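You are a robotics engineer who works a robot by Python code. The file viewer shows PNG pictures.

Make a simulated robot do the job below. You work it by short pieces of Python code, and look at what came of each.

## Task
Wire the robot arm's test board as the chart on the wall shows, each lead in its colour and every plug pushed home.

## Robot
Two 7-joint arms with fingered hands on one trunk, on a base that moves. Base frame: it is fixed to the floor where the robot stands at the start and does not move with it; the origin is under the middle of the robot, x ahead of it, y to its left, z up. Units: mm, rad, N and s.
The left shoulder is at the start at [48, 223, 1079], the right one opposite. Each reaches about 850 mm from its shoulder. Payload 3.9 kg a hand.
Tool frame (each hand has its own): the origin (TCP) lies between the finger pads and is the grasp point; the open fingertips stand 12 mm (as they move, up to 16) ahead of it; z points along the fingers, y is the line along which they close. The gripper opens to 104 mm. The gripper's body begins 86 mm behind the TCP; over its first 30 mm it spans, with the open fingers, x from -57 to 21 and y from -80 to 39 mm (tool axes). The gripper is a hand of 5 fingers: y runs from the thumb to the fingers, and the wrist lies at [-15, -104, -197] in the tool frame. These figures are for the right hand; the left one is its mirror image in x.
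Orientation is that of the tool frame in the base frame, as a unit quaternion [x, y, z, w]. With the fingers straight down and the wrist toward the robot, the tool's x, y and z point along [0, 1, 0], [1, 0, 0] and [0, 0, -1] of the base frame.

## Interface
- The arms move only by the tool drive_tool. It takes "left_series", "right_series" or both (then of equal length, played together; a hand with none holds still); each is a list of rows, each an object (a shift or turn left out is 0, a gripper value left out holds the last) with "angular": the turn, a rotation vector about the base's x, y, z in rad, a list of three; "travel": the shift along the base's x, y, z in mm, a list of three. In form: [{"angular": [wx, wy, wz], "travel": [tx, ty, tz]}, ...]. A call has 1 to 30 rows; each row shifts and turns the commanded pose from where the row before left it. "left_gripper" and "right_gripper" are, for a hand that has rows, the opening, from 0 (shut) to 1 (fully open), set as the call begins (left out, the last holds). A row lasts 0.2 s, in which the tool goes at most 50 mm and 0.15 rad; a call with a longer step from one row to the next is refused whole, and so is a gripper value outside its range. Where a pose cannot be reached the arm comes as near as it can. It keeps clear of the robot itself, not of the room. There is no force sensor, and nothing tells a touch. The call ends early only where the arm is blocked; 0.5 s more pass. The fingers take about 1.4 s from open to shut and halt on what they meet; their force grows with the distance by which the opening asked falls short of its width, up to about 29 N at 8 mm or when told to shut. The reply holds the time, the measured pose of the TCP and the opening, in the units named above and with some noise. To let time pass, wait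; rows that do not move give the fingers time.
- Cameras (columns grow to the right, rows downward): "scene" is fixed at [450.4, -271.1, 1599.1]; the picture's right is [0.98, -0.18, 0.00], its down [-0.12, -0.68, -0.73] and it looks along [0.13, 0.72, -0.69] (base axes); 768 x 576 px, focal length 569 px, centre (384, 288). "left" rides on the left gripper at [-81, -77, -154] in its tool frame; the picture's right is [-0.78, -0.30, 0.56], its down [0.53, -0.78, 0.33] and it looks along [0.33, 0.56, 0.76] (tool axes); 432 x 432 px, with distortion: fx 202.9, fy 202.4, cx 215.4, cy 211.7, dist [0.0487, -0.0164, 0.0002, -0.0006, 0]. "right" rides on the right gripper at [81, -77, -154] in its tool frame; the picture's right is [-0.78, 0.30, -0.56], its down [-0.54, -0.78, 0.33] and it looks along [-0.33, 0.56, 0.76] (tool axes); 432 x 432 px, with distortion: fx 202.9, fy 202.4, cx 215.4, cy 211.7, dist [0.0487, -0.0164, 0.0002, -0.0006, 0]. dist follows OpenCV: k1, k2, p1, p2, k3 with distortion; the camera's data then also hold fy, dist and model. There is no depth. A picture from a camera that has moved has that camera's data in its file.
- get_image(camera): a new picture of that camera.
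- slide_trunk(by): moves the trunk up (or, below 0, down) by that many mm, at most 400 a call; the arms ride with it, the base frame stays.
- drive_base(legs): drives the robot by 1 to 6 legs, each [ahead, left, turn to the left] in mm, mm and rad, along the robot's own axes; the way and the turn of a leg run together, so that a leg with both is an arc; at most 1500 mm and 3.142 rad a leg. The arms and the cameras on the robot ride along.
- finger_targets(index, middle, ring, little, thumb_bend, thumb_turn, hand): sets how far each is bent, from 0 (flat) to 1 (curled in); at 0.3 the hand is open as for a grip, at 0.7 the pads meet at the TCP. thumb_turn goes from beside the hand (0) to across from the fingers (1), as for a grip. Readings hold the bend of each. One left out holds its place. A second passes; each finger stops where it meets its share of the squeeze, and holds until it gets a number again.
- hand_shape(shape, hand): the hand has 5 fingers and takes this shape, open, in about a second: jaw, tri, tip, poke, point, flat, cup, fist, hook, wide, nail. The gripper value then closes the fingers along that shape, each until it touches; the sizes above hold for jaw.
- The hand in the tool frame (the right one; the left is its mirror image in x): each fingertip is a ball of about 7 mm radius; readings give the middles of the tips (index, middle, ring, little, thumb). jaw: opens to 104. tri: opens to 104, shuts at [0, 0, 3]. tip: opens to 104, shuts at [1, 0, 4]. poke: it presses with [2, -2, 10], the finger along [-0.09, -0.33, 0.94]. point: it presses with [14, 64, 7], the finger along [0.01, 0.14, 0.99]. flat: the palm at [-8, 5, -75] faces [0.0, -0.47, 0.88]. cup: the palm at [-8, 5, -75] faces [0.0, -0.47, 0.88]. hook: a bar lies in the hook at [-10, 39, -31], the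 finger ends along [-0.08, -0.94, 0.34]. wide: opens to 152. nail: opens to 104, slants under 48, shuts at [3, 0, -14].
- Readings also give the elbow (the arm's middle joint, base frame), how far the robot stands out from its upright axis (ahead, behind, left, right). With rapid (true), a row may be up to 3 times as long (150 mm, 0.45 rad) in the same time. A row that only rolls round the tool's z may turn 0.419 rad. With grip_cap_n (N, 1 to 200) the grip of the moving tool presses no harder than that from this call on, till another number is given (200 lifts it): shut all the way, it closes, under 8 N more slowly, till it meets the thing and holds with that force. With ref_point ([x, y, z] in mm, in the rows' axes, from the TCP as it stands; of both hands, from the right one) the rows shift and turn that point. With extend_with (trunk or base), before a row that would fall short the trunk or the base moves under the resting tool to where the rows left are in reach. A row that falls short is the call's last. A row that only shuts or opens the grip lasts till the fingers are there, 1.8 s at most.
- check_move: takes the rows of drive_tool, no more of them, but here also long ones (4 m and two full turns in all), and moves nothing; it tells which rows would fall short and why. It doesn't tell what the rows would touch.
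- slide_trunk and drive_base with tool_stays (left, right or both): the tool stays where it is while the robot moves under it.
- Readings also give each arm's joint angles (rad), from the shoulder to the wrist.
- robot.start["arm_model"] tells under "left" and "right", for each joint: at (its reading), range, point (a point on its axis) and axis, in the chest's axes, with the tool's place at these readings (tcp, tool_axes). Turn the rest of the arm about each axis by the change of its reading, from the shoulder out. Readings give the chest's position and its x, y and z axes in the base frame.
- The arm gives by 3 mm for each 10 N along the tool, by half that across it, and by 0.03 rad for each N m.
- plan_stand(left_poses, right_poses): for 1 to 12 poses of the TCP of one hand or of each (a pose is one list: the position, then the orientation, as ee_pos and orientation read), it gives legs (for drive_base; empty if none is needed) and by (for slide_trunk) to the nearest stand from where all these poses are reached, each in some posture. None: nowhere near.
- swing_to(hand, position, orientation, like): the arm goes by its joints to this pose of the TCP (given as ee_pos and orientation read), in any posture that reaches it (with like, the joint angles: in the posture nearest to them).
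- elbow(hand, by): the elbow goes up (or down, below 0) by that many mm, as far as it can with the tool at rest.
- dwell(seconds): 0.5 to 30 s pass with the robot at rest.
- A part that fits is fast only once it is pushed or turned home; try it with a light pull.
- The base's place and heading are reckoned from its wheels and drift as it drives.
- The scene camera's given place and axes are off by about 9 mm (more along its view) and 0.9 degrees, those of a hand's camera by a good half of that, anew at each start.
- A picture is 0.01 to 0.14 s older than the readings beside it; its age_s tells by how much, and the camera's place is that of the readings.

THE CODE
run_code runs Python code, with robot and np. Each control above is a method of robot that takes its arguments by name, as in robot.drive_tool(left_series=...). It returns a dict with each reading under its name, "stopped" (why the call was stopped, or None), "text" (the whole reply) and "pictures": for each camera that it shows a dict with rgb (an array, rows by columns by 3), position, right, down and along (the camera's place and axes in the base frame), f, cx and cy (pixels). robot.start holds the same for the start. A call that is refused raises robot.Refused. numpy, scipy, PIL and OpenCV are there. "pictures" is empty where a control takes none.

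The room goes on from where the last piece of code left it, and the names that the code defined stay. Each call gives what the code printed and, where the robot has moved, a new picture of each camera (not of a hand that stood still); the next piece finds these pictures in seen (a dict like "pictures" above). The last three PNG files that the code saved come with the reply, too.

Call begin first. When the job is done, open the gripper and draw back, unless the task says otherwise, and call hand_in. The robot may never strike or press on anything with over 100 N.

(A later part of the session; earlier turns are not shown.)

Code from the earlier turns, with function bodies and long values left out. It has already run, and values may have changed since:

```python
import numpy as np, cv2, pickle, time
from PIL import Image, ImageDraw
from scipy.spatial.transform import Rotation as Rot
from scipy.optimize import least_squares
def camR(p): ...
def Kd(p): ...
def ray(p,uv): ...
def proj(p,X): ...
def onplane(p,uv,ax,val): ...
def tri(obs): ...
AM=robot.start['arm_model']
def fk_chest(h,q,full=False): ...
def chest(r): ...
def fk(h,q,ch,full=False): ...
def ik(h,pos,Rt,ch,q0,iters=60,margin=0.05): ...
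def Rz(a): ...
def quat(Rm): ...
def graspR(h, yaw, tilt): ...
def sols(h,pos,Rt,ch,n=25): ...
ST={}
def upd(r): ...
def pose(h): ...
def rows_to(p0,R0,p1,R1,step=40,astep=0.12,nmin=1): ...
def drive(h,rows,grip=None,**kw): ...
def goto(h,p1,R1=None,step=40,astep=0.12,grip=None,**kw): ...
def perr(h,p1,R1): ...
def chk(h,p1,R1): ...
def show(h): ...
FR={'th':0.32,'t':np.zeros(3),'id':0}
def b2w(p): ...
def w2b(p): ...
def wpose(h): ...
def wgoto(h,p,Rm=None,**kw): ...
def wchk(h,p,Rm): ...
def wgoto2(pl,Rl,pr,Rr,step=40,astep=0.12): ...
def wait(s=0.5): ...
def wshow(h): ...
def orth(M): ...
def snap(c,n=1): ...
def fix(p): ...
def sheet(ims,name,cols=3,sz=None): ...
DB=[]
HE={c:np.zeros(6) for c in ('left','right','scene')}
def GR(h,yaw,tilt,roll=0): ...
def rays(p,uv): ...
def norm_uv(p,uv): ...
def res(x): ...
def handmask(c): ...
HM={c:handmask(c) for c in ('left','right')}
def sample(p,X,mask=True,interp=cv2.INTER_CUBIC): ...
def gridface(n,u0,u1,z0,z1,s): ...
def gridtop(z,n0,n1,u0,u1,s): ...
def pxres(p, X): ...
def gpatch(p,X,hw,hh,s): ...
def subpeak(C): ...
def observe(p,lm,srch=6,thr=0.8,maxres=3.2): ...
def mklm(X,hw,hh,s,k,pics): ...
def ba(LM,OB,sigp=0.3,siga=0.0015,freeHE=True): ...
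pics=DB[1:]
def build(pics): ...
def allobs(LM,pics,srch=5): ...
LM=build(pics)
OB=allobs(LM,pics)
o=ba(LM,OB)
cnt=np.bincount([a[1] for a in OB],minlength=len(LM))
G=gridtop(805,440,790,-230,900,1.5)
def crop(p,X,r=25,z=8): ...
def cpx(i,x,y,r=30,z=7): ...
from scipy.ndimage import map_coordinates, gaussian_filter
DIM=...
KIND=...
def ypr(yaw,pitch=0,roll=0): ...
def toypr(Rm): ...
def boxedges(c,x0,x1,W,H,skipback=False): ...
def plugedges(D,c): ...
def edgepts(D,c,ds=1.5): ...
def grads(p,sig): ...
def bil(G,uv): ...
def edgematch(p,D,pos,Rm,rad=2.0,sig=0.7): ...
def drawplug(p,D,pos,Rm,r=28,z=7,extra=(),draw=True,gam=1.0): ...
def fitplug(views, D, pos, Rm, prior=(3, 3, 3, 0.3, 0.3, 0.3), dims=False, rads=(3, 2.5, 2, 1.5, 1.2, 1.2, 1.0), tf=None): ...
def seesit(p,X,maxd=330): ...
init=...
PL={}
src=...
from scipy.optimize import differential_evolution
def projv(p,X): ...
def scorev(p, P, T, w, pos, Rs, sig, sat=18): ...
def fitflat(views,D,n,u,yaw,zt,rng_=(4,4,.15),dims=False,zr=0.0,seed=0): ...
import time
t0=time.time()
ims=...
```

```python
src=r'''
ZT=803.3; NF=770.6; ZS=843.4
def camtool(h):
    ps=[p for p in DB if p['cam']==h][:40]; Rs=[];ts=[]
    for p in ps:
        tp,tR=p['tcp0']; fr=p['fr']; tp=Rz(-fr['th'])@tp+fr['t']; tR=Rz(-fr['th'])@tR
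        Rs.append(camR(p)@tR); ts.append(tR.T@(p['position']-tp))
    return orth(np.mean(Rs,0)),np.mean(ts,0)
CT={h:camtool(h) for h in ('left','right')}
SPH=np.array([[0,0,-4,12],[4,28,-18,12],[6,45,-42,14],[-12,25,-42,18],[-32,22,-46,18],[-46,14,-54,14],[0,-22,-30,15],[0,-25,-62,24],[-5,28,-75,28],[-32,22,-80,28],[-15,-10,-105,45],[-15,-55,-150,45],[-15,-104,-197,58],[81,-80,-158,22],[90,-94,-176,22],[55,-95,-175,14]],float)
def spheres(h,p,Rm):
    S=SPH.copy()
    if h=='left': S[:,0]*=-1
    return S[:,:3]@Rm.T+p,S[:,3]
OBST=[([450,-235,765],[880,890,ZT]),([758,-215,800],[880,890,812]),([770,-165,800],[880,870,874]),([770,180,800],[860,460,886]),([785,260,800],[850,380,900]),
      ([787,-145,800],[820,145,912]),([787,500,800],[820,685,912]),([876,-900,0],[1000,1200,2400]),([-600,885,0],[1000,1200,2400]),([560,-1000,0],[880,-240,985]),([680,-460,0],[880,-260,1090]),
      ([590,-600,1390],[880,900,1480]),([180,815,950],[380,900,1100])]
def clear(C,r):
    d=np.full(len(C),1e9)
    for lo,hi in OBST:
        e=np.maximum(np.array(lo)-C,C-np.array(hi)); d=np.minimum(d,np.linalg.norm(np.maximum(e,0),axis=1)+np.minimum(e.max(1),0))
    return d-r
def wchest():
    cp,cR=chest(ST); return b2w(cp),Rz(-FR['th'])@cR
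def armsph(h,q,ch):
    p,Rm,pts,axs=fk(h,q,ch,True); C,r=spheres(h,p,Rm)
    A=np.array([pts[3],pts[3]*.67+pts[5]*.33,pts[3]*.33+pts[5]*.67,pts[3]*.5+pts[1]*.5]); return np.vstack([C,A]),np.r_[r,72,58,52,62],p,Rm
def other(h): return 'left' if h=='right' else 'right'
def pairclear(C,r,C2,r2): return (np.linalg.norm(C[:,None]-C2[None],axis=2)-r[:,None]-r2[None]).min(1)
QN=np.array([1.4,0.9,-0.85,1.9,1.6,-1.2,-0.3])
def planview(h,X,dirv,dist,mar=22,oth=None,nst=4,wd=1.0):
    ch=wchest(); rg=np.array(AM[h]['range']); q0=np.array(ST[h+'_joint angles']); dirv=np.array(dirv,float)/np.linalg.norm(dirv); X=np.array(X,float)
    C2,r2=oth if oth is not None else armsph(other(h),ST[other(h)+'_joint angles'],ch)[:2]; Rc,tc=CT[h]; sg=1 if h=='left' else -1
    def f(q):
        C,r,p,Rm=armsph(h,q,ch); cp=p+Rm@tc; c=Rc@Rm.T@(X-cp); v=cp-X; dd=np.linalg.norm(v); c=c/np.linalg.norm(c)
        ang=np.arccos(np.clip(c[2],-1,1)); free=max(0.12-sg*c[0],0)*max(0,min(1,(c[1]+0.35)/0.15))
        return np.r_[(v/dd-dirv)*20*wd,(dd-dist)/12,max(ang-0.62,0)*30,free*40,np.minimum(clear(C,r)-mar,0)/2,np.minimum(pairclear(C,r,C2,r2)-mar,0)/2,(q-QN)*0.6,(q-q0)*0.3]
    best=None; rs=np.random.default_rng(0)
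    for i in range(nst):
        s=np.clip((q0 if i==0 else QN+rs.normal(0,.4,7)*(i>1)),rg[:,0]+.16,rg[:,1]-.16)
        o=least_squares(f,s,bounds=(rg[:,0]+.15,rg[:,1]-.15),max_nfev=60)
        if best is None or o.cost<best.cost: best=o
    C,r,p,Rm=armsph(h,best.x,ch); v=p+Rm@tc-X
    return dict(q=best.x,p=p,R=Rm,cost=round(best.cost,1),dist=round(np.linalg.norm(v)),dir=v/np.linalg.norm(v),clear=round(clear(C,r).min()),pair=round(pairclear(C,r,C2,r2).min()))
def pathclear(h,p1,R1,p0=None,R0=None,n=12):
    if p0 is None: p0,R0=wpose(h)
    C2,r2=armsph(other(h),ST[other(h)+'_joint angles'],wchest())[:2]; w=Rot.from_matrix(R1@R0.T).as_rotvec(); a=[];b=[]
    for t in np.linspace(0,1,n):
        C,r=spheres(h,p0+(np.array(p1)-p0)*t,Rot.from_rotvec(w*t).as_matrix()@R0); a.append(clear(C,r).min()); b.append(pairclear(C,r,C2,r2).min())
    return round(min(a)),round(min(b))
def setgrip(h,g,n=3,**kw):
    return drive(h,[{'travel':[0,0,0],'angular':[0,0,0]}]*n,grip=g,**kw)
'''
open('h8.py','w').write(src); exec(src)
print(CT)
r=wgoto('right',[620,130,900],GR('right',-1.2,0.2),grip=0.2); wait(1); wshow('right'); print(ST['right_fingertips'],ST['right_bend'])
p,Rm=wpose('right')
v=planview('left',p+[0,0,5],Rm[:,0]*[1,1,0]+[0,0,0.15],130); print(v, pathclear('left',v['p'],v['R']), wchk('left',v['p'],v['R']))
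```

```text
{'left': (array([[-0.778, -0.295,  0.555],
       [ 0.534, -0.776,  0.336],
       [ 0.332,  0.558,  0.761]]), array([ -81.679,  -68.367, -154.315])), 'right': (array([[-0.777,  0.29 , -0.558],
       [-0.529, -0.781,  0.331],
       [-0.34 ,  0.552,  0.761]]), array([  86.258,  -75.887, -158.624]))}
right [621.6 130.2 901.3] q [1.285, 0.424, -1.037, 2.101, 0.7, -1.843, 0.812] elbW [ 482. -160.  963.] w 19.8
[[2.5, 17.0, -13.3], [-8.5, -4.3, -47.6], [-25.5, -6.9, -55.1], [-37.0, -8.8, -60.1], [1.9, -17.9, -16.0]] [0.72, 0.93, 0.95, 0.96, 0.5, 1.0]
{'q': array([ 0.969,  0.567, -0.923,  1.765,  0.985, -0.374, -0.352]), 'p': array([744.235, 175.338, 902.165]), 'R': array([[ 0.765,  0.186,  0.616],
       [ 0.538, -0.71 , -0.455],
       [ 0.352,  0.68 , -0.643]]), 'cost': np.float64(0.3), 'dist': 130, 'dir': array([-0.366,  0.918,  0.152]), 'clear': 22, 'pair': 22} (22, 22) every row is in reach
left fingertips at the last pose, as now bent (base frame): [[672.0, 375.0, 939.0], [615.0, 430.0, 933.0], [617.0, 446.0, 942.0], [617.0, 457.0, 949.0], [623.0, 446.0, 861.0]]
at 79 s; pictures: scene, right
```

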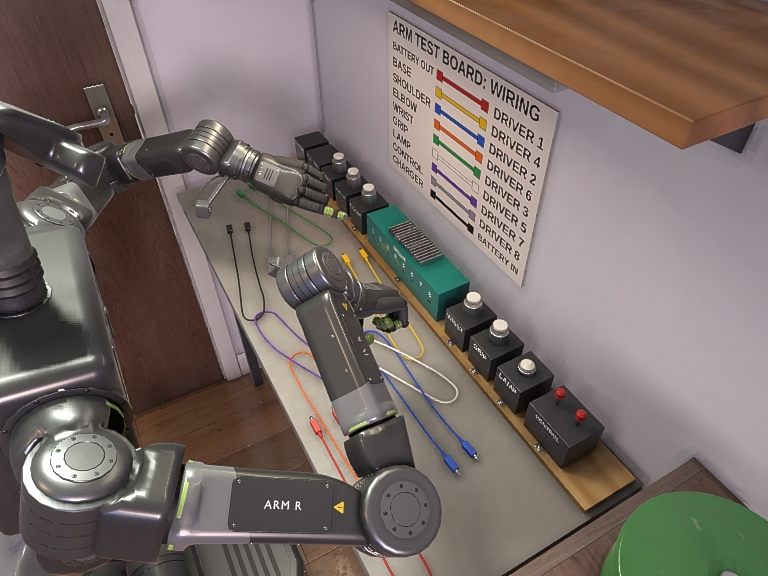

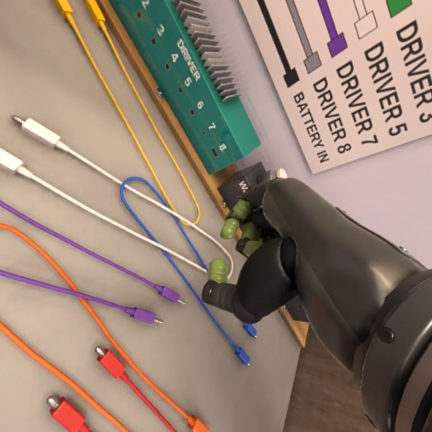

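```python
setgrip('left',0.1,6)
r=wgoto('left',v['p'],v['R']); wait(0.7); wshow('left')
def profile(pv,h,s=5,Y=55,Z0=-70,Z1=20,x=2):
    p,Rm=wpose(h); y=np.arange(-Y,Y,1/s); z=np.arange(Z0,Z1,1/s); YY,ZZ=np.meshgrid(y,z)
    im,_=sample(pv,np.stack([0*YY+x,YY,ZZ],-1)@Rm.T+p); im=Image.fromarray((255*(im/255.)**.7).astype(np.uint8)); d=ImageDraw.Draw(im)
    for a in range(-50,51,10):
        for b in range(-60,20,10): d.ellipse([(a+Y)*s-1,(b-Z0)*s-1,(a+Y)*s+1,(b-Z0)*s+1],fill=(255,0,0) if a==0 or b==0 else (0,0,255))
    for t in (ST[h+'_fingertips'][0],ST[h+'_fingertips'][4]):
        d.ellipse([(t[1]-7+Y)*s,(t[2]-7-Z0)*s,(t[1]+7+Y)*s,(t[2]+7-Z0)*s],outline=(0,255,255))
    return im
ims=[]
for sh in ('nail','tip'):
    upd(robot.hand_shape(shape=sh,hand='right'))
    for g in (0.2,0.1,0.0):
        setgrip('right',g,8); wait(0.5); print(sh,g,ST['right_width'],ST['right_fingertips'],ST['right_bend'])
        pv=snap('left',2); ims.append(profile(pv,'right'))
sheet(ims,'g.png',3)
```

```text
left [744.3 175.2 902.6] q [0.899, 0.518, -0.815, 1.772, 1.018, -0.45, -0.456] elbW [417. 558. 876.] w 11.1
nail 0.2 21.1 [[2.1, 17.3, -13.6], [-8.5, -4.3, -47.6], [-25.5, -6.9, -55.1], [-36.7, -8.0, -60.5], [2.0, -18.1, -14.3]] [0.72, 0.93, 0.95, 0.96, 0.5, 1.0]
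nail 0.1 10.0 [[2.9, 11.5, -12.9], [-8.5, -4.3, -47.6], [-25.5, -6.9, -55.1], [-37.1, -8.5, -62.4], [3.2, -12.8, -14.8]] [0.74, 0.93, 0.95, 0.96, 0.5, 1.0]
nail 0.0 0.0 [[5.4, 3.4, -13.9], [-7.5, -1.5, -58.3], [-24.5, -4.6, -64.4], [-36.8, -5.4, -70.2], [2.0, -6.0, -16.3]] [0.77, 1.0, 1.0, 1.0, 0.51, 1.0]
tip 0.2 22.9 [[0.4, 16.2, 4.2], [-8.8, -4.5, -46.6], [-25.2, -6.9, -55.0], [-36.1, -8.0, -62.5], [0.1, -18.9, 3.2]] [0.62, 0.93, 0.95, 0.96, 0.61, 1.0]
tip 0.1 10.4 [[0.2, 11.9, 4.6], [-8.8, -4.5, -46.6], [-25.2, -6.9, -55.0], [-36.1, -8.0, -62.5], [0.4, -13.1, 3.1]] [0.66, 0.93, 0.95, 0.96, 0.66, 1.0]
tip 0.0 0.0 [[5.1, -13.3, -4.5], [-9.2, -0.9, -58.0], [-24.6, -3.5, -66.6], [-37.0, -6.5, -71.4], [-5.8, 9.0, -3.5]] [0.76, 1.0, 1.0, 1.0, 0.76, 1.0]
at 108 s; pictures: scene, right, left, g.png
```

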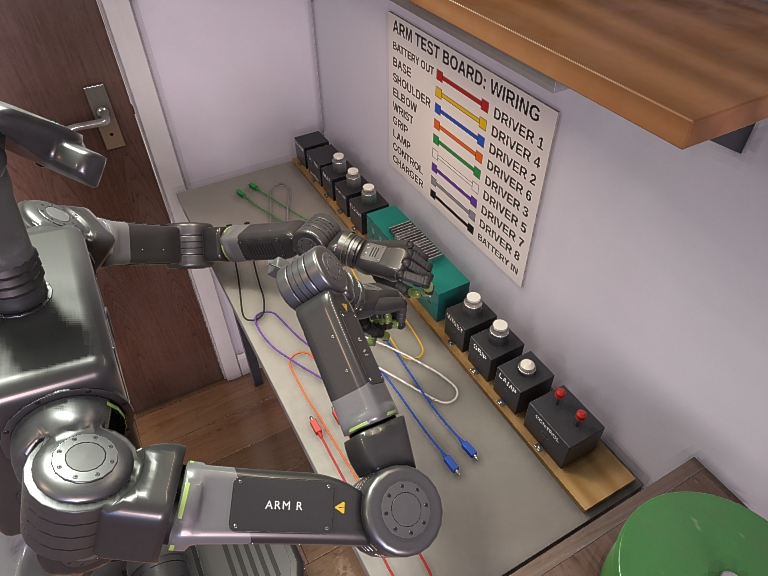

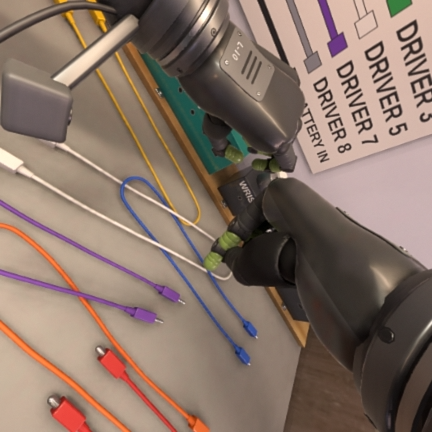

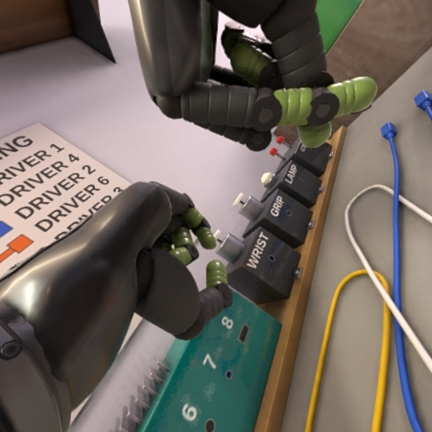

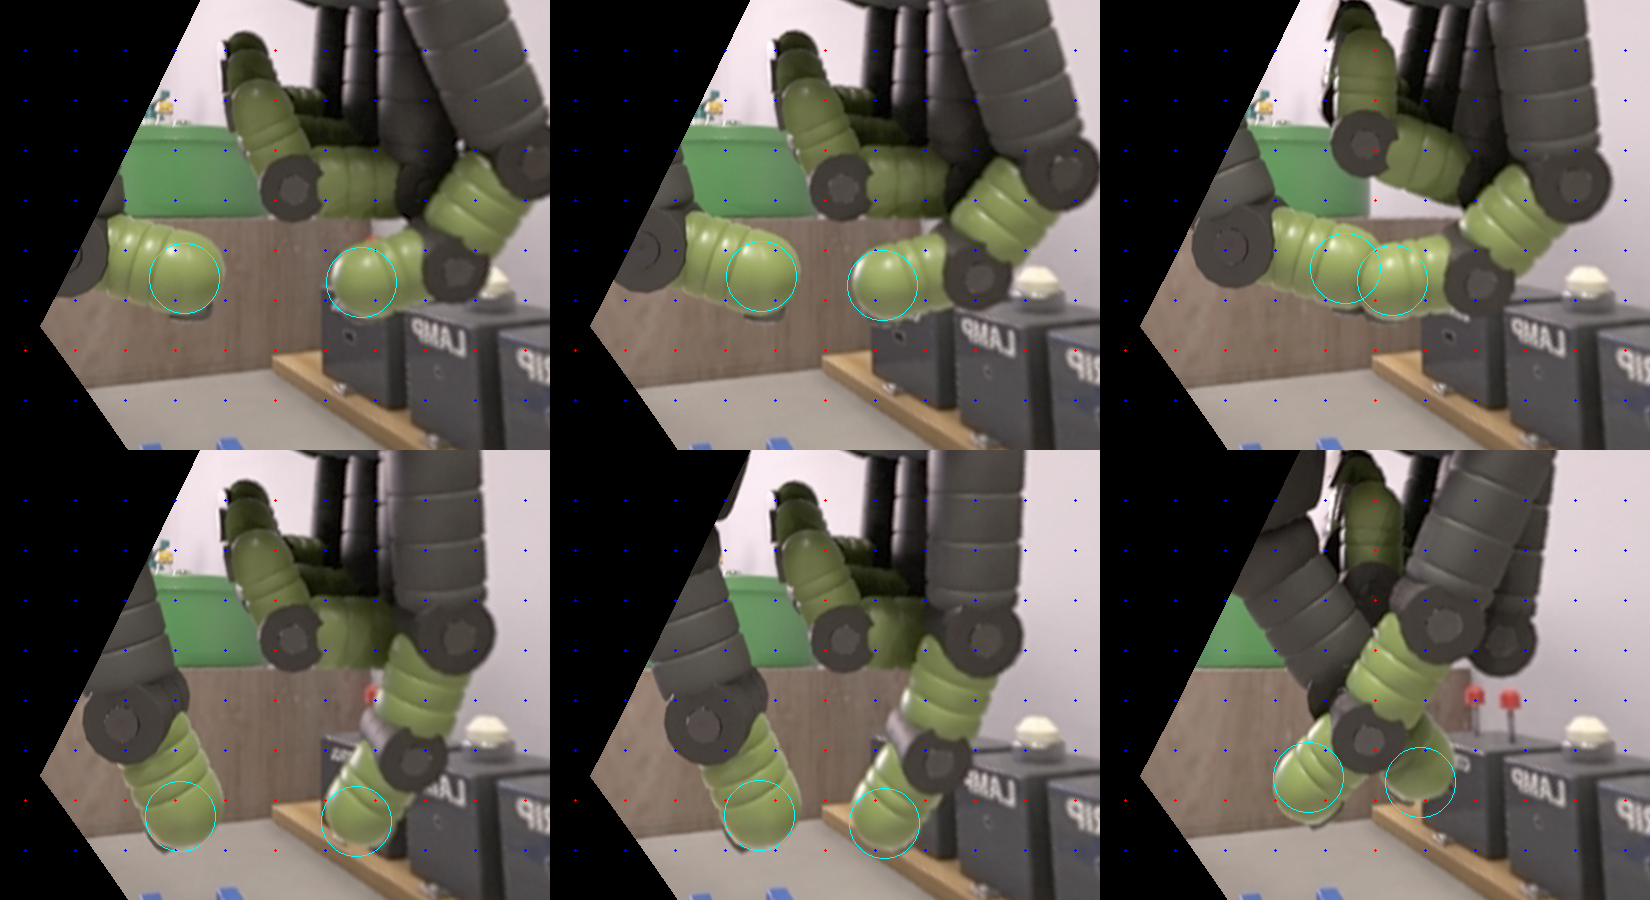

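```python
src=r'''
def simpath(h,p1,R1,n=10,q=None,start=None):
    ch=wchest(); q=np.array(ST[h+'_joint angles'] if q is None else q); p0,R0=wpose(h) if start is None else start
    C2,r2=armsph(other(h),ST[other(h)+'_joint angles'],ch)[:2]; w=Rot.from_matrix(R1@R0.T).as_rotvec(); a=[];b=[];es=[]
    for t in np.linspace(0,1,n+1)[1:]:
        q,e=ik(h,p0+(np.array(p1,float)-p0)*t,Rot.from_rotvec(w*t).as_matrix()@R0,ch,q,margin=0.02); C,r,_,_=armsph(h,q,ch)
        a.append(clear(C,r)); b.append(pairclear(C,r,C2,r2).min()); es.append(e)
    a=np.array(a); return dict(hand=round(a[:,1:-4].min()),tips=round(a[:,0].min()),arm=round(a[:,-4:].min()),pair=round(min(b)),err=round(max(es),3),q=q)
class Halt(Exception): pass
def go(h,p,Rm=None,force=False,lim=6,**kw):
    if Rm is None: Rm=wpose(h)[1]
    s=simpath(h,p,Rm)
    if not force and (s['hand']<lim or s['arm']<10 or s['pair']<8 or s['err']>0.02): raise Halt('%s path: %s'%(h,s))
    r=wgoto(h,p,Rm,**kw)
    if r['stopped']: raise Halt(r['text'][:400])
    e=np.linalg.norm(wpose(h)[0]-p)
    if e>6: raise Halt('short by %.0f: %s'%(e,r['text'][:400]))
    return r
def status():
    ch=wchest()
    for h in ('left','right'):
        C,r,_,_=armsph(h,ST[h+'_joint angles'],ch); c=clear(C,r); print(h,wpose(h)[0].round(1),'q',np.round(ST[h+'_joint angles'],2),'elb',b2w(ST[h+'_elbow']).round(0),'w',ST[h+'_width'],'clr hand %.0f arm %.0f'%(c[1:-4].min(),c[-4:].min()))
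def werr(h,p,Rm):
    p0,R0=wpose(h); return np.array(p)-p0,Rot.from_matrix(Rm@R0.T).as_rotvec()
def nudge(h,dp,dw=(0,0,0),n=1,**kw):
    A=Rz(FR['th']); return drive(h,[{'travel':[float(v) for v in A@np.array(dp,float)/n],'angular':[float(v) for v in A@np.array(dw,float)/n]}]*n,**kw)
def pinch(h):
    t=ST[h+'_fingertips']; return (np.array(t[0])+np.array(t[4]))/2
'''
open('h9.py','w').write(src); exec(src)
SPH[0]=[0,0,3,8]
setgrip('right',0.2,6)
go('left',[660,380,960],GR('left',0.5,0.6))
go('right',[600,20,930],GR('right',-0.5,0.5))
upd(robot.elbow(hand='left',by=100))
upd(robot.hand_shape(shape='tip',hand='left')); setgrip('left',0.21,8)
DIM['barrel'].update(L=24.3,W=10.5,H=8.2); DIM['jack'].update(L=23.7,W=10,H=7.6); DIM['usba'].update(L=23.2,W=14.2,H=6,P=9,pw=11,ph=4); DIM['usbc'].update(L=22.8,W=12.8,H=5.7,P=6.3)
f=PL['white1']; Rg=GR('left',f['yaw'],0.55); g=f['pos']+f['R']@[-13,0,0]
print(simpath('left',g+[0,0,60],Rg)); 
go('left',g+[0,0,60],Rg); status(); print(ST['left_fingertips'])
tg=g+[0,0,60]
for i in range(4):
    print(ST['time'],*werr('left',tg,Rg)); wait(0.5)
for d in ([0,0,-1],[0,0,-1],[0,0,-.5],[0,0,.5],[0,0,1],[1,0,0],[-1,0,0],[0,.5,0],[0,-.5,0]):
    p0=wpose('left')[0]; nudge('left',d); p1=wpose('left')[0]; wait(0.5); print(d,p1-p0,wpose('left')[0]-p0,werr('left',tg,Rg)[1])
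```

```text
{'hand': 65, 'tips': 53, 'arm': 69, 'pair': 8, 'err': 0.001, 'q': array([ 1.895,  0.236, -1.889,  1.829,  1.293, -1.986,  1.823])}
left [597.3 303.6 868.1] q [ 1.88  0.24 -1.86  1.83  1.28 -2.02  1.82] elb [ 524.  469. 1124.] w 22.9 clr hand 67 arm 198
right [601.5  18.6 930.5] q [ 1.24  0.97 -0.9   2.35  1.04 -1.36  0.  ] elb [ 382. -298. 1000.] w 21.5 clr hand 131 arm 99
[[-0.8, 17.4, 4.5], [8.9, -4.8, -47.2], [25.0, -6.7, -54.0], [35.7, -7.9, -62.5], [0.3, -19.2, 2.9]]
124.7 [ 1.076  0.717 -0.863] [-0.003  0.001  0.004]
125.2 [ 1.043  0.623 -0.863] [-0.002 -0.     0.003]
125.7 [ 0.949  0.655 -0.963] [-0.002 -0.     0.003]
126.2 [ 0.949  0.655 -0.963] [-0.002 -0.     0.003]
[0, 0, -1] [ 1.444  1.722 -1.9  ] [ 1.6    1.562 -2.2  ] [-0.002 -0.     0.003]
[0, 0, -1] [-0.677 -1.035  0.   ] [-0.517 -0.879  0.   ] [-0.002 -0.     0.003]
[0, 0, -0.5] [ 0.062 -0.127 -0.1  ] [ 0.094 -0.033 -0.1  ] [-0.002 -0.     0.003]
[0, 0, 0.5] [0.  0.  0.6] [0.  0.  0.1] [-0.002 -0.     0.003]
[0, 0, 1] [ 1.334  0.49  -0.2  ] [1.396 0.362 0.1  ] [-0.002 -0.     0.003]
[1, 0, 0] [-0.094  0.033 -0.1  ] [-0.094  0.033 -0.1  ] [-0.002 -0.     0.003]
[-1, 0, 0] [0. 0. 0.] [0. 0. 0.] [-0.002 -0.     0.003]
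[0, 0.5, 0] [-1.178 -0.65   1.1  ] [-1.145 -0.555  1.2  ] [-0.002 -0.     0.003]
[0, -0.5, 0] [ 0.062 -0.127  0.   ] [ 0.058 -0.443  0.   ] [-0.002 -0.     0.003]
at 136 s; pictures: scene, right, left
```

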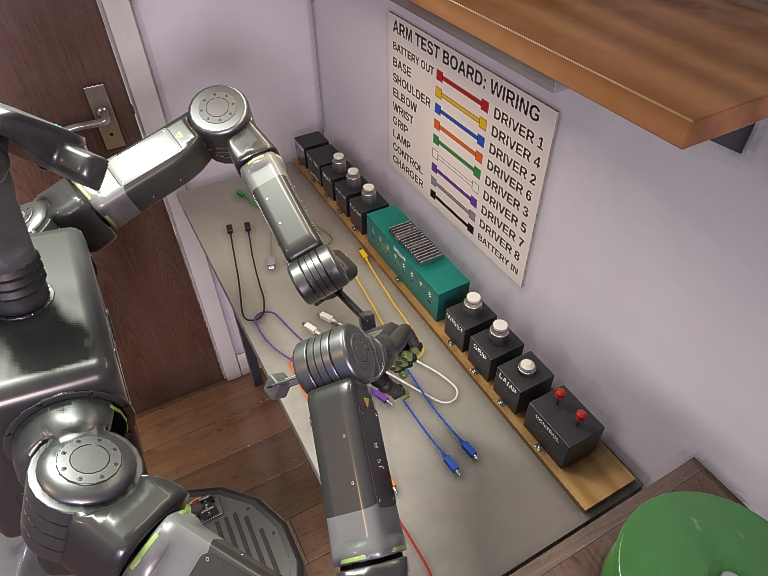

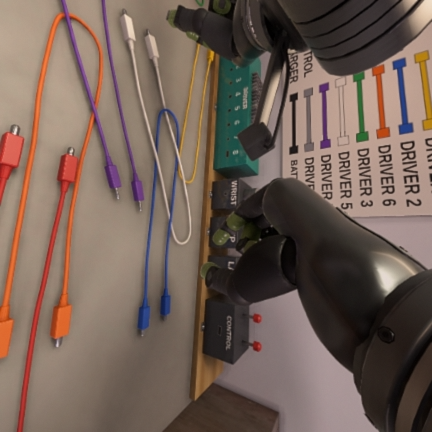

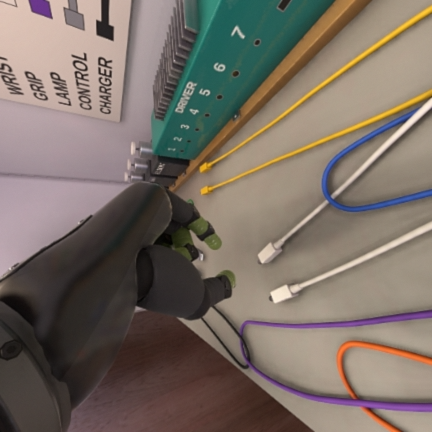

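```python
pv=snap('left',2); pr_=snap('right',2)
f=PL['white1']
f1=fitflat([pv],DIM['barrel'],f['pos'][0],f['pos'][1],f['yaw'],ZT); print(f['pos'],f['yaw'],f1['pos'],f1['yaw'],f1['score'])
f2=fitflat([pv,pr_],DIM['barrel'],f['pos'][0],f['pos'][1],f['yaw'],ZT,zr=2); print(f2['pos'],f2['yaw'],f2['score'])
sheet([drawplug(p,f2['D'],f2['pos'],f2['R']) for p in (pv,pr_)],'g.png')
for t in (0.3,0.45,0.6):
    print(t,simpath('left',g+[0,0,5],GR('left',f['yaw'],t)), wchk('left',g+[0,0,5],GR('left',f['yaw'],t))[:200])
```

```text
[592.375 315.795 807.237] 2.052594514492857 [593.018 313.526 807.4  ] 2.0504574029313107 0.4144042201963329
[592.529 312.869 808.833] 2.0755610944982577 0.3909503694386499
0.3 {'hand': 13, 'tips': -2, 'arm': 168, 'pair': 11, 'err': 0.001, 'q': array([ 1.925,  0.321, -2.035,  1.979,  1.191, -1.698,  2.058])} every row is in reach
left fingertips at the last pose, as now bent (base frame): [[477.0, 498.0, 808.0], [466.0, 478.0, 859.0], [455.0, 484.0, 872.0], [448.0, 489.0, 882.0], [452.0, 471.0, 809.0]]
0.45 {'hand': 11, 'tips': -2, 'arm': 168, 'pair': 9, 'err': 0.0, 'q': array([ 1.918,  0.23 , -2.053,  1.875,  1.267, -1.77 ,  1.968])} every row is in reach
left fingertips at the last pose, as now bent (base frame): [[476.0, 498.0, 808.0], [471.0, 473.0, 858.0], [461.0, 478.0, 872.0], [456.0, 482.0, 883.0], [451.0, 471.0, 809.0]]
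0.6 {'hand': 10, 'tips': -2, 'arm': 169, 'pair': 8, 'err': 0.0, 'q': array([ 1.903,  0.141, -2.08 ,  1.767,  1.328, -1.842,  1.875])} every row is in reach
left fingertips at the last pose, as now bent (base frame): [[476.0, 499.0, 808.0], [476.0, 468.0, 856.0], [468.0, 472.0, 871.0], [463.0, 475.0, 883.0], [451.0, 471.0, 809.0]]
at 136 s; pictures: scene, g.png
```

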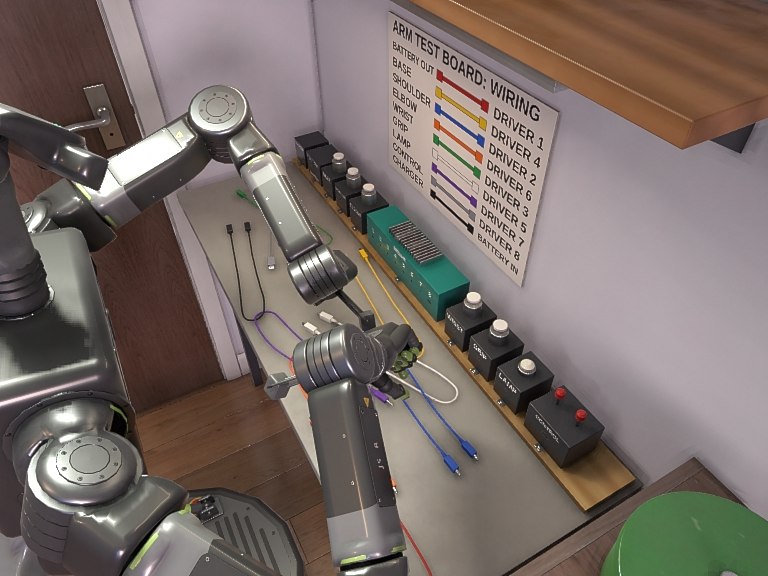

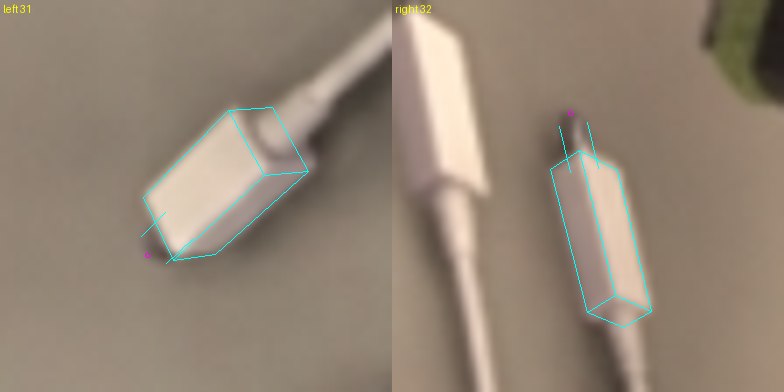

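```python
src=r'''
def setmap(LM,OB,o):
    cnt=np.bincount([a[1] for a in OB],minlength=len(LM)); out=[]
    for j,l in enumerate(LM):
        l=dict(l); l['X']=o['X'][j].copy(); l['n']=cnt[j]
        if cnt[j]>=3 and o['Xsd'][j].max()<1.5: out.append(l)
    return out
def locate(p,srch=5,sigp=0.8,siga=0.003,apply=False):
    ob=[(l['X'],observe(p,l,srch)) for l in MAP]; ob=[(X,o[0]) for X,o in ob if o]
    if len(ob)<2: return None
    X=np.array([a for a,b in ob]);U=np.array([b for a,b in ob]); P0=p['position'].copy();R0=camR(p); q=dict(p)
    def st(x): q['position']=P0+x[:3]; q['right'],q['down'],q['along']=R0@Rot.from_rotvec(x[3:]*.005).as_matrix().T
    def f(x):
        st(x); e=(proj(q,X)-U).ravel()/0.15; return np.r_[np.sign(e)*2*np.sqrt(np.log1p(e*e/4)),x[:3]/sigp,x[3:]*.005/siga]
    e0=np.linalg.norm(proj(p,X)-U,axis=1); o=least_squares(f,np.zeros(6)); st(o.x); e1=np.linalg.norm(proj(q,X)-U,axis=1)
    if apply:
        for k in ('position','right','down','along'): p[k]=q[k]
    return dict(n=len(ob),e0=round(float(np.median(e0)),2),e1=round(float(np.median(e1)),2),dp=o.x[:3],dw=o.x[3:]*5)
'''
open('h10.py','w').write(src); exec(src)
MAP=setmap(LM,OB,o); print(len(MAP))
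print(locate(pv),locate(pr_))
for H,zt in ((10.5,801),(9.5,802)):
    D=dict(DIM['barrel'],H=H); f1=fitflat([pv],D,f['pos'][0],f['pos'][1],f['yaw'],zt); print(f1['pos'],f1['yaw'],f1['score'])
g=f1['pos']+f1['R']@[-13,0,0]; Rg=GR('left',f1['yaw'],0.5); pc=pinch('left'); print(pc)
def tcpfor(h,g,Rg): return g-Rg@pinch(h)
go('left',tcpfor('left',[g[0],g[1],830],Rg),Rg)
def tipsW(h):
    p,Rm=wpose(h); t=ST[h+'_fingertips']; return np.array([t[0],t[4]])@Rm.T+p
go('left',tcpfor('left',[g[0],g[1],815],Rg),Rg,step=10); print(tipsW('left'))
z0=wpose('left')[0][2]
for i in range(6):
    nudge('left',[0,0,-1.5]); print(i,round(z0-1.5*(i+1),1),wpose('left')[0],tipsW('left')[:,2],ST['left_fingertips'][0],ST['left_fingertips'][4],werr('left',g,Rg)[1])
    if wpose('left')[0][2]-(z0-1.5*(i+1))>2.2: break
```

```text
91
{'n': 20, 'e0': 0.31, 'e1': 0.1, 'dp': array([-0.339,  0.288,  0.924]), 'dw': array([-1.624,  2.745, -1.895])} {'n': 32, 'e0': 0.27, 'e1': 0.05, 'dp': array([-0.924, -0.919,  0.169]), 'dw': array([0.427, 0.113, 0.783])}
[593.059 314.172 806.25 ] 2.06971640893911 0.41921168412480164
[592.959 314.141 806.75 ] 2.0601919537828204 0.43376095733646475
[-0.25 -0.9   3.7 ]
[[615.95  310.575 814.11 ]
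 [583.523 293.59  815.94 ]]
0 816.9 [600.868 301.269 817.   ] [812.71 814.54] [-0.8, 17.4, 4.5] [0.3, -19.2, 2.9] [0.002 0.004 0.001]
1 815.4 [600.716 301.745 815.4  ] [811.11 812.94] [-0.8, 17.4, 4.5] [0.3, -19.2, 2.9] [0.002 0.004 0.001]
2 813.9 [599.131 301.449 814.5  ] [810.21 812.04] [-0.8, 17.4, 4.5] [0.3, -19.2, 2.9] [0.002 0.004 0.001]
3 812.4 [599.571 301.19  812.7  ] [808.41 810.24] [-0.8, 17.4, 4.5] [0.3, -19.2, 2.9] [0.002 0.004 0.001]
4 810.9 [599.665 301.157 812.2  ] [807.855 809.388] [-0.8, 17.4, 4.5] [0.0, -17.9, 3.2] [ 0.005  0.002 -0.002]
5 809.4 [600.803 301.08  811.8  ] [807.455 809.116] [-0.8, 17.4, 4.5] [-0.1, -19.2, 3.0] [ 0.005  0.002 -0.002]
at 140 s; pictures: scene, left
```

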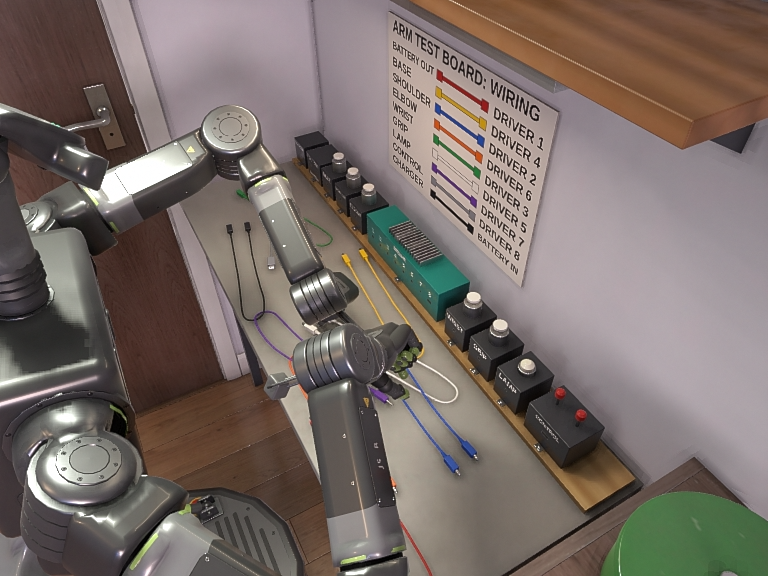

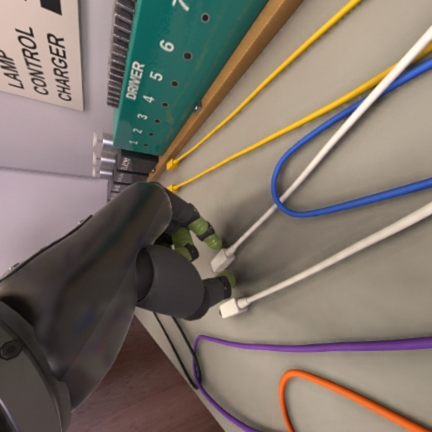

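```python
ZT=801.2; OBST[0]=([450,-235,765],[880,890,ZT])
DIM['barrel'].update(H=10.4); DIM['jack'].update(H=10); DIM['usba'].update(H=8); DIM['usbc'].update(H=7.7)
nudge('left',[0,0,2.6]); print(wpose('left')[0],tipsW('left'))
setgrip('left',0.0,8,grip_cap_n=12); print(ST['left_width'],ST['left_fingertips'],tipsW('left'))
pa=snap('left',2)
nudge('left',[0,0,24],n=4); wait(0.5); print(ST['left_width'],ST['left_fingertips'])
pb=snap('left',2); pr_=snap('right',2)
def zoom(p,X,r=36,z=7,gam=1.0):
    uv=proj(p,np.array(X,float)); x,y=int(uv[0]),int(uv[1]); rgb=p['rgb'] if gam==1 else (255*(p['rgb']/255.)**gam).astype(np.uint8)
    return Image.fromarray(rgb).crop((x-r,y-r,x+r,y+r)).resize((2*r*z,2*r*z),Image.BICUBIC)
c=tipsW('left').mean(0)
sheet([zoom(pa,c-[0,0,24]),zoom(pb,c),zoom(pr_,c)],'g.png')
```

```text
[600.683 301.651 812.2  ] [[614.229 309.414 808.161]
 [584.613 293.963 810.549]]
8.6 [[0.3, 8.9, 3.1], [9.5, -4.3, -56.5], [25.0, -6.2, -64.8], [37.1, -7.5, -68.0], [-0.2, -12.9, 3.0]] [[607.397 306.424 811.125]
 [588.384 295.747 810.951]]
8.6 [[0.3, 8.9, 3.1], [9.1, -1.9, -56.5], [25.1, -4.4, -64.9], [37.5, -6.1, -69.7], [-1.2, -13.1, 1.5]]
at 145 s; pictures: scene, left, g.png
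```

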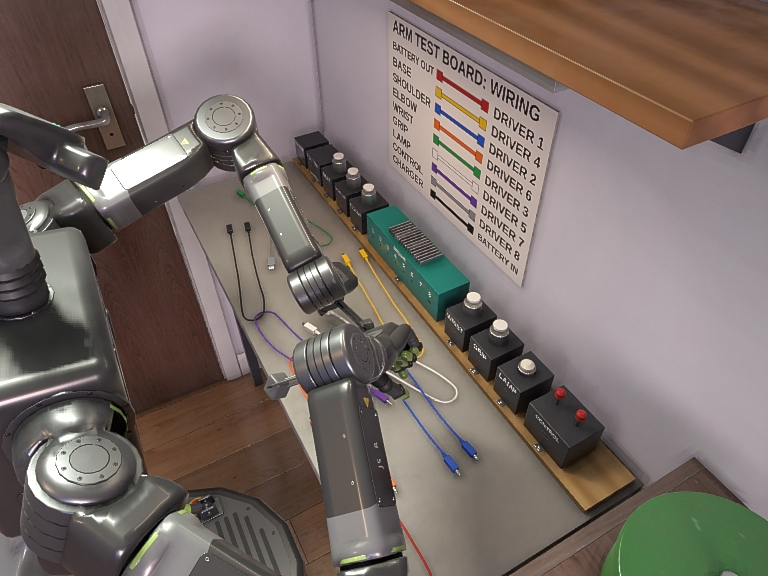

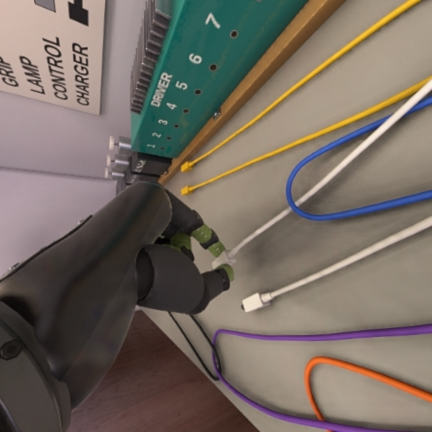

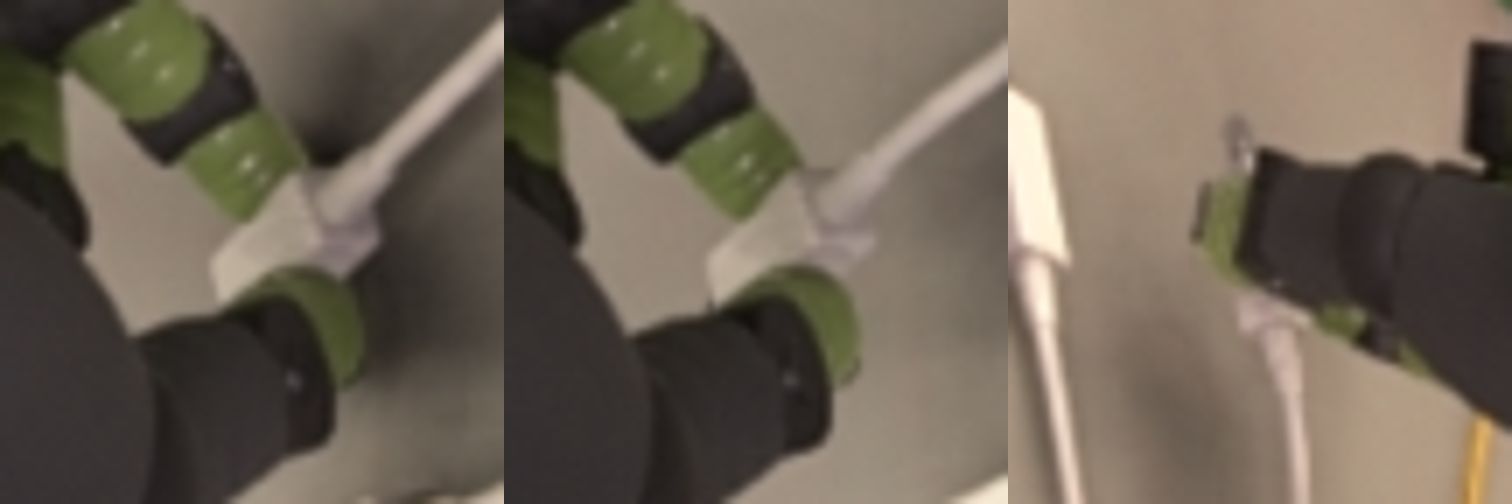

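```python
def toolW(p):
    tp,tR=p['tcp0']; fr=p['fr']; return Rz(-fr['th'])@tp+fr['t'],Rz(-fr['th'])@tR
tp,tR=toolW(pa)
HOLD={}
HOLD['left']=[tR.T@(f1['pos']-tp),tR.T@f1['R']]; print(HOLD)
def plugW(h):
    p,Rm=wpose(h); return p+Rm@HOLD[h][0],Rm@HOLD[h][1]
def toolfor(h,pos,Rp):
    Rt=Rp@HOLD[h][1].T; return np.array(pos,float)-Rt@HOLD[h][0],Rt
go('left',*toolfor('left',[640,310,865],ypr(1.6)),step=20,astep=0.08)
go('left',*toolfor('left',[720,304,850],ypr(0)),step=20,astep=0.08); wait(0.5)
status(); print(ST['left_fingertips'])
X=plugW('left')[0]
for dv,ds in (([-0.1,-1,0.35],130),([-0.5,-1,0.5],130),([0,-1,0.2],160),([-0.8,-0.7,0.3],130)):
    v=planview('right',X,dv,ds); print(v); print(simpath('right',v['p'],v['R']))
```

```text
{'left': [array([10.192, -0.222, 13.401]), array([[ 0.88 ,  0.   ,  0.475],
       [-0.   , -1.   ,  0.001],
       [ 0.475, -0.001, -0.88 ]])]}
left [704.6 304.6 857.2] q [ 1.96  0.81 -2.03  1.8   1.79 -0.48 -0.87] elb [ 438.  636. 1130.] w 8.5 clr hand 48 arm 124
right [601.4  18.6 929.6] q [ 1.24  0.97 -0.89  2.35  1.04 -1.36 -0.  ] elb [ 381. -300. 1001.] w 21.5 clr hand 133 arm 99
[[0.3, 8.9, 3.1], [9.0, -1.7, -58.3], [25.1, -4.4, -64.9], [37.5, -6.1, -69.7], [-1.1, -13.2, 2.8]]
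{'q': array([ 1.123,  0.399, -1.323,  1.573,  2.429, -0.634,  1.729]), 'p': array([595.112, 335.177, 913.3  ]), 'R': array([[ 0.988, -0.088, -0.124],
       [ 0.152,  0.507,  0.849],
       [-0.012, -0.858,  0.514]]), 'cost': np.float64(1.8), 'dist': 138, 'dir': array([-0.095, -0.939,  0.331]), 'clear': 22, 'pair': 22}
{'hand': -5, 'tips': 106, 'arm': 31, 'pair': 22, 'err': 0.039, 'q': array([ 1.784,  0.249, -2.273,  1.572, -2.234, -0.713,  0.581])}
{'q': array([ 0.995,  0.523, -1.176,  1.729,  0.55 , -0.402,  1.372]), 'p': array([695.7  , 252.162, 835.599]), 'R': array([[-0.318,  0.947,  0.051],
       [ 0.553,  0.142,  0.821],
       [ 0.77 ,  0.289, -0.569]]), 'cost': np.float64(52.1), 'dist': 230, 'dir': array([-0.571, -0.633,  0.522]), 'clear': 19, 'pair': 22}
{'hand': 19, 'tips': 25, 'arm': -11, 'pair': 22, 'err': 0.0, 'q': array([ 0.696,  0.33 , -0.737,  1.73 ,  0.774, -0.632,  0.795])}
{'q': array([ 1.042,  0.433, -1.227,  1.515,  2.623, -0.798,  1.533]), 'p': array([601.729, 297.833, 927.424]), 'R': array([[ 0.98 , -0.141, -0.138],
       [ 0.196,  0.625,  0.756],
       [-0.02 , -0.768,  0.64 ]]), 'cost': np.float64(1.2), 'dist': 161, 'dir': array([-0.006, -0.98 ,  0.201]), 'clear': 22, 'pair': 22}
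{'hand': -19, 'tips': 116, 'arm': 45, 'pair': 22, 'err': 0.054, 'q': array([ 1.815,  0.232, -2.426,  1.514, -2.118, -1.025,  0.518])}
{'q': array([ 1.143,  0.395, -1.204,  1.859,  0.214, -1.37 ,  0.386]), 'p': array([725.601, 144.901, 833.606]), 'R': array([[-0.481,  0.735,  0.477],
       [ 0.677,  0.657, -0.33 ],
       [-0.557,  0.165, -0.814]]), 'cost': np.float64(25.1), 'dist': 201, 'dir': array([-0.831, -0.492,  0.259]), 'clear': 20, 'pair': 39}
{'hand': 20, 'tips': 22, 'arm': 40, 'pair': 39, 'err': 0.0, 'q': array([ 1.124,  0.388, -1.181,  1.859,  0.204, -1.375,  0.365])}
at 151 s; pictures: scene, left
```

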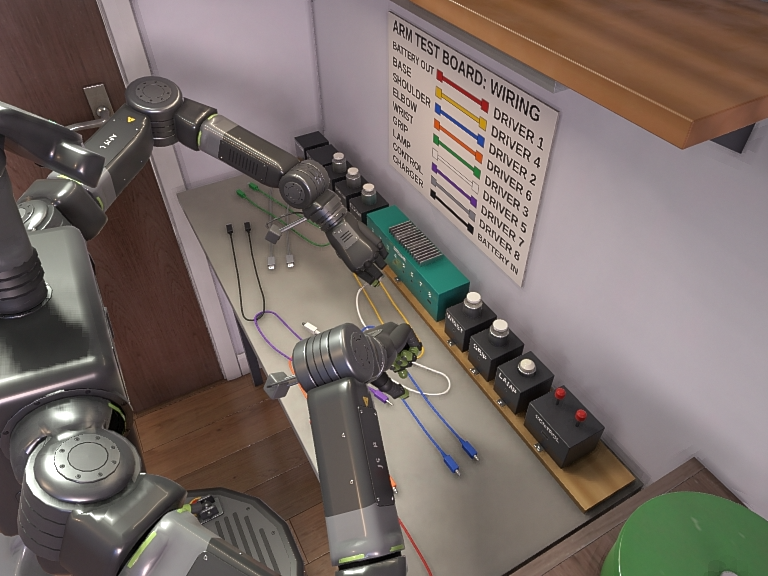

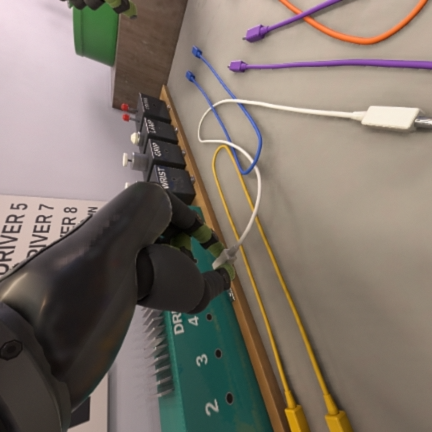

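```python
src=r'''
def viewsearch(h,X,dirv,dist,mar=18,N=40000,oth=None,top=40,wd=1.0,seed=0):
    rs=np.random.default_rng(seed); sg=1 if h=='right' else -1; ch=wchest(); Rc,tc=CT[h]; X=np.array(X,float); dirv=np.array(dirv,float)/np.linalg.norm(dirv)
    C2,r2=oth if oth is not None else armsph(other(h),ST[other(h)+'_joint angles'],ch)[:2]
    yaw=rs.uniform(-1.0,1.0,N)*sg; tilt=rs.uniform(0,1.45,N); roll=rs.uniform(-0.7,0.7,N)
    base=graspR(h,0,0); Rs=Rot.from_euler('ZXY',np.c_[yaw,roll,-tilt]).as_matrix()@base
    d=dirv+rs.normal(0,0.2,(N,3)); d/=np.linalg.norm(d,axis=1,keepdims=True); ds=dist*rs.uniform(0.85,1.6,N)
    cp=X+d*ds[:,None]; P=cp-Rs@tc; c=-np.einsum('ij,nkj,nk->ni',Rc,Rs,d)
    u=203*c[:,0]/c[:,2]*sg+215; v=203*c[:,1]/c[:,2]+212
    ok=(c[:,2]>0.5)&(u>35)&(v>35)&(v<397)&(u<397)&((u<175)|(v<150))
    cost=(np.linalg.norm(d-dirv,axis=1)*8*wd)**2+((ds-dist)/25)**2+yaw**2+roll**2*2+(tilt-.6)**2
    idx=np.where(ok)[0]; S=SPH.copy(); S[:,0]*=sg; C=np.einsum('nij,kj->nki',Rs[idx],S[:,:3])+P[idx,None]; r=S[:,3]
    cl=clear(C.reshape(-1,3),np.tile(r,len(idx))).reshape(len(idx),-1).min(1); k=cl>mar; idx=idx[k];C=C[k]
    pc=pairclear(C.reshape(-1,3),np.tile(r,len(idx)),C2,r2).reshape(len(idx),-1).min(1); idx=idx[pc>mar]
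    idx=idx[np.argsort(cost[idx])][:top]; q0=np.array(ST[h+'_joint angles'])
    for i in idx:
        q,e=ik(h,P[i],Rs[i],ch,q0,margin=0.1)
        if e>2e-3 or q[3]<0.5: continue
        Ca,ra,_,_=armsph(h,q,ch)
        if clear(Ca,ra)[-4:].min()<25: continue
        return dict(p=P[i],R=Rs[i],dir=d[i].round(2),dist=round(ds[i]),ytr=np.round([yaw[i],tilt[i],roll[i]],2),uv=(round(u[i]),round(v[i])),cost=round(cost[i],1))
'''
open('h11.py','w').write(src); exec(src)
t0=time.time()
for dv,ds in (([-0.1,-1,0.35],130),([-0.35,-1,0.35],130),([0,-1,0.2],160)):
    v=viewsearch('right',X,dv,ds); print({k:a for k,a in v.items() if k!='R'} if v else None); 
    if v: print(simpath('right',v['p'],v['R']))
print(time.time()-t0)
```

```text
{'p': array([845.946, 318.569, 929.83 ]), 'dir': array([ 0.01, -0.94,  0.33]), 'dist': 142, 'ytr': array([0.5 , 1.17, 0.2 ]), 'uv': (128, 70), 'cost': np.float64(1.6)}
{'hand': 22, 'tips': 20, 'arm': 35, 'pair': -2, 'err': 0.001, 'q': array([ 1.298,  0.078, -0.979,  0.953,  1.912, -0.641, -2.17 ])}
{'p': array([836.434, 265.179, 933.573]), 'dir': array([-0.36, -0.89,  0.28]), 'dist': 146, 'ytr': array([0.15, 1.13, 0.46]), 'uv': (85, 96), 'cost': np.float64(1.3)}
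{'hand': 28, 'tips': 24, 'arm': 45, 'pair': 20, 'err': 0.001, 'q': array([ 1.328,  0.339, -1.3  ,  1.35 ,  0.89 , -0.095, -0.642])}
{'p': array([829.738, 294.282, 947.468]), 'dir': array([ 0.02, -0.97,  0.22]), 'dist': 168, 'ytr': array([0.64, 1.29, 0.31]), 'uv': (116, 92), 'cost': np.float64(1.3)}
{'hand': 20, 'tips': 36, 'arm': 35, 'pair': 8, 'err': 0.001, 'q': array([ 1.208,  0.12 , -0.821,  0.987,  2.088, -0.788, -2.404])}
1.321253776550293
at 151 s; pictures: none, as the robot has not moved
```

```python
v=viewsearch('right',X,[-0.25,-1,0.33],135,mar=22); print({k:a for k,a in v.items() if k!='R'})
mid=v['p']+[-70,-60,30]; print(simpath('right',mid,v['R']))
go('right',mid,v['R']); status()
go('right',v['p'],v['R'],step=20); wait(0.7); status()
pl_=snap('left',3); pr_=snap('right',3); print(locate(pl_,apply=True),locate(pr_,apply=True))
pos,Rp=plugW('left'); D=DIM['barrel']
sheet([drawplug(p,D,pos,Rp,r=40,z=7,draw=dr) for dr in (False,True) for p in (pl_,pr_)],'g.png',2)
```

```text
{'p': array([838.159, 265.374, 960.03 ]), 'dir': array([-0.23, -0.94,  0.24]), 'dist': 147, 'ytr': array([0.31, 1.33, 0.44]), 'uv': (66, 54), 'cost': np.float64(1.5)}
{'hand': 75, 'tips': 77, 'arm': 39, 'pair': 45, 'err': 0.001, 'q': array([ 1.239,  0.609, -1.182,  1.74 ,  0.772, -0.086, -0.645])}
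left [704.6 305.6 857. ] q [ 1.96  0.81 -2.03  1.81  1.78 -0.48 -0.86] elb [ 435.  634. 1127.] w 8.8 clr hand 48 arm 122
right [767.4 206.7 990.2] q [ 1.24  0.62 -1.18  1.75  0.78 -0.09 -0.65] elb [ 451. -209.  959.] w 21.5 clr hand 76 arm 40
left [704.6 305.7 857.1] q [ 1.96  0.81 -2.03  1.81  1.78 -0.48 -0.86] elb [ 439.  632. 1128.] w 10.9 clr hand 48 arm 122
right [838.7 266.2 960.1] q [ 1.38  0.37 -1.39  1.33  0.79  0.11 -0.6 ] elb [ 496. -137.  980.] w 21.5 clr hand 44 arm 47
{'n': 3, 'e0': 0.54, 'e1': 0.06, 'dp': array([0.017, 0.012, 0.207]), 'dw': array([ 1.375, -0.618, -0.218])} {'n': 19, 'e0': 2.14, 'e1': 0.11, 'dp': array([-0.161, -1.156, -1.016]), 'dw': array([-2.131, -2.126, -1.513])}
at 157 s; pictures: scene, right, g.png
```

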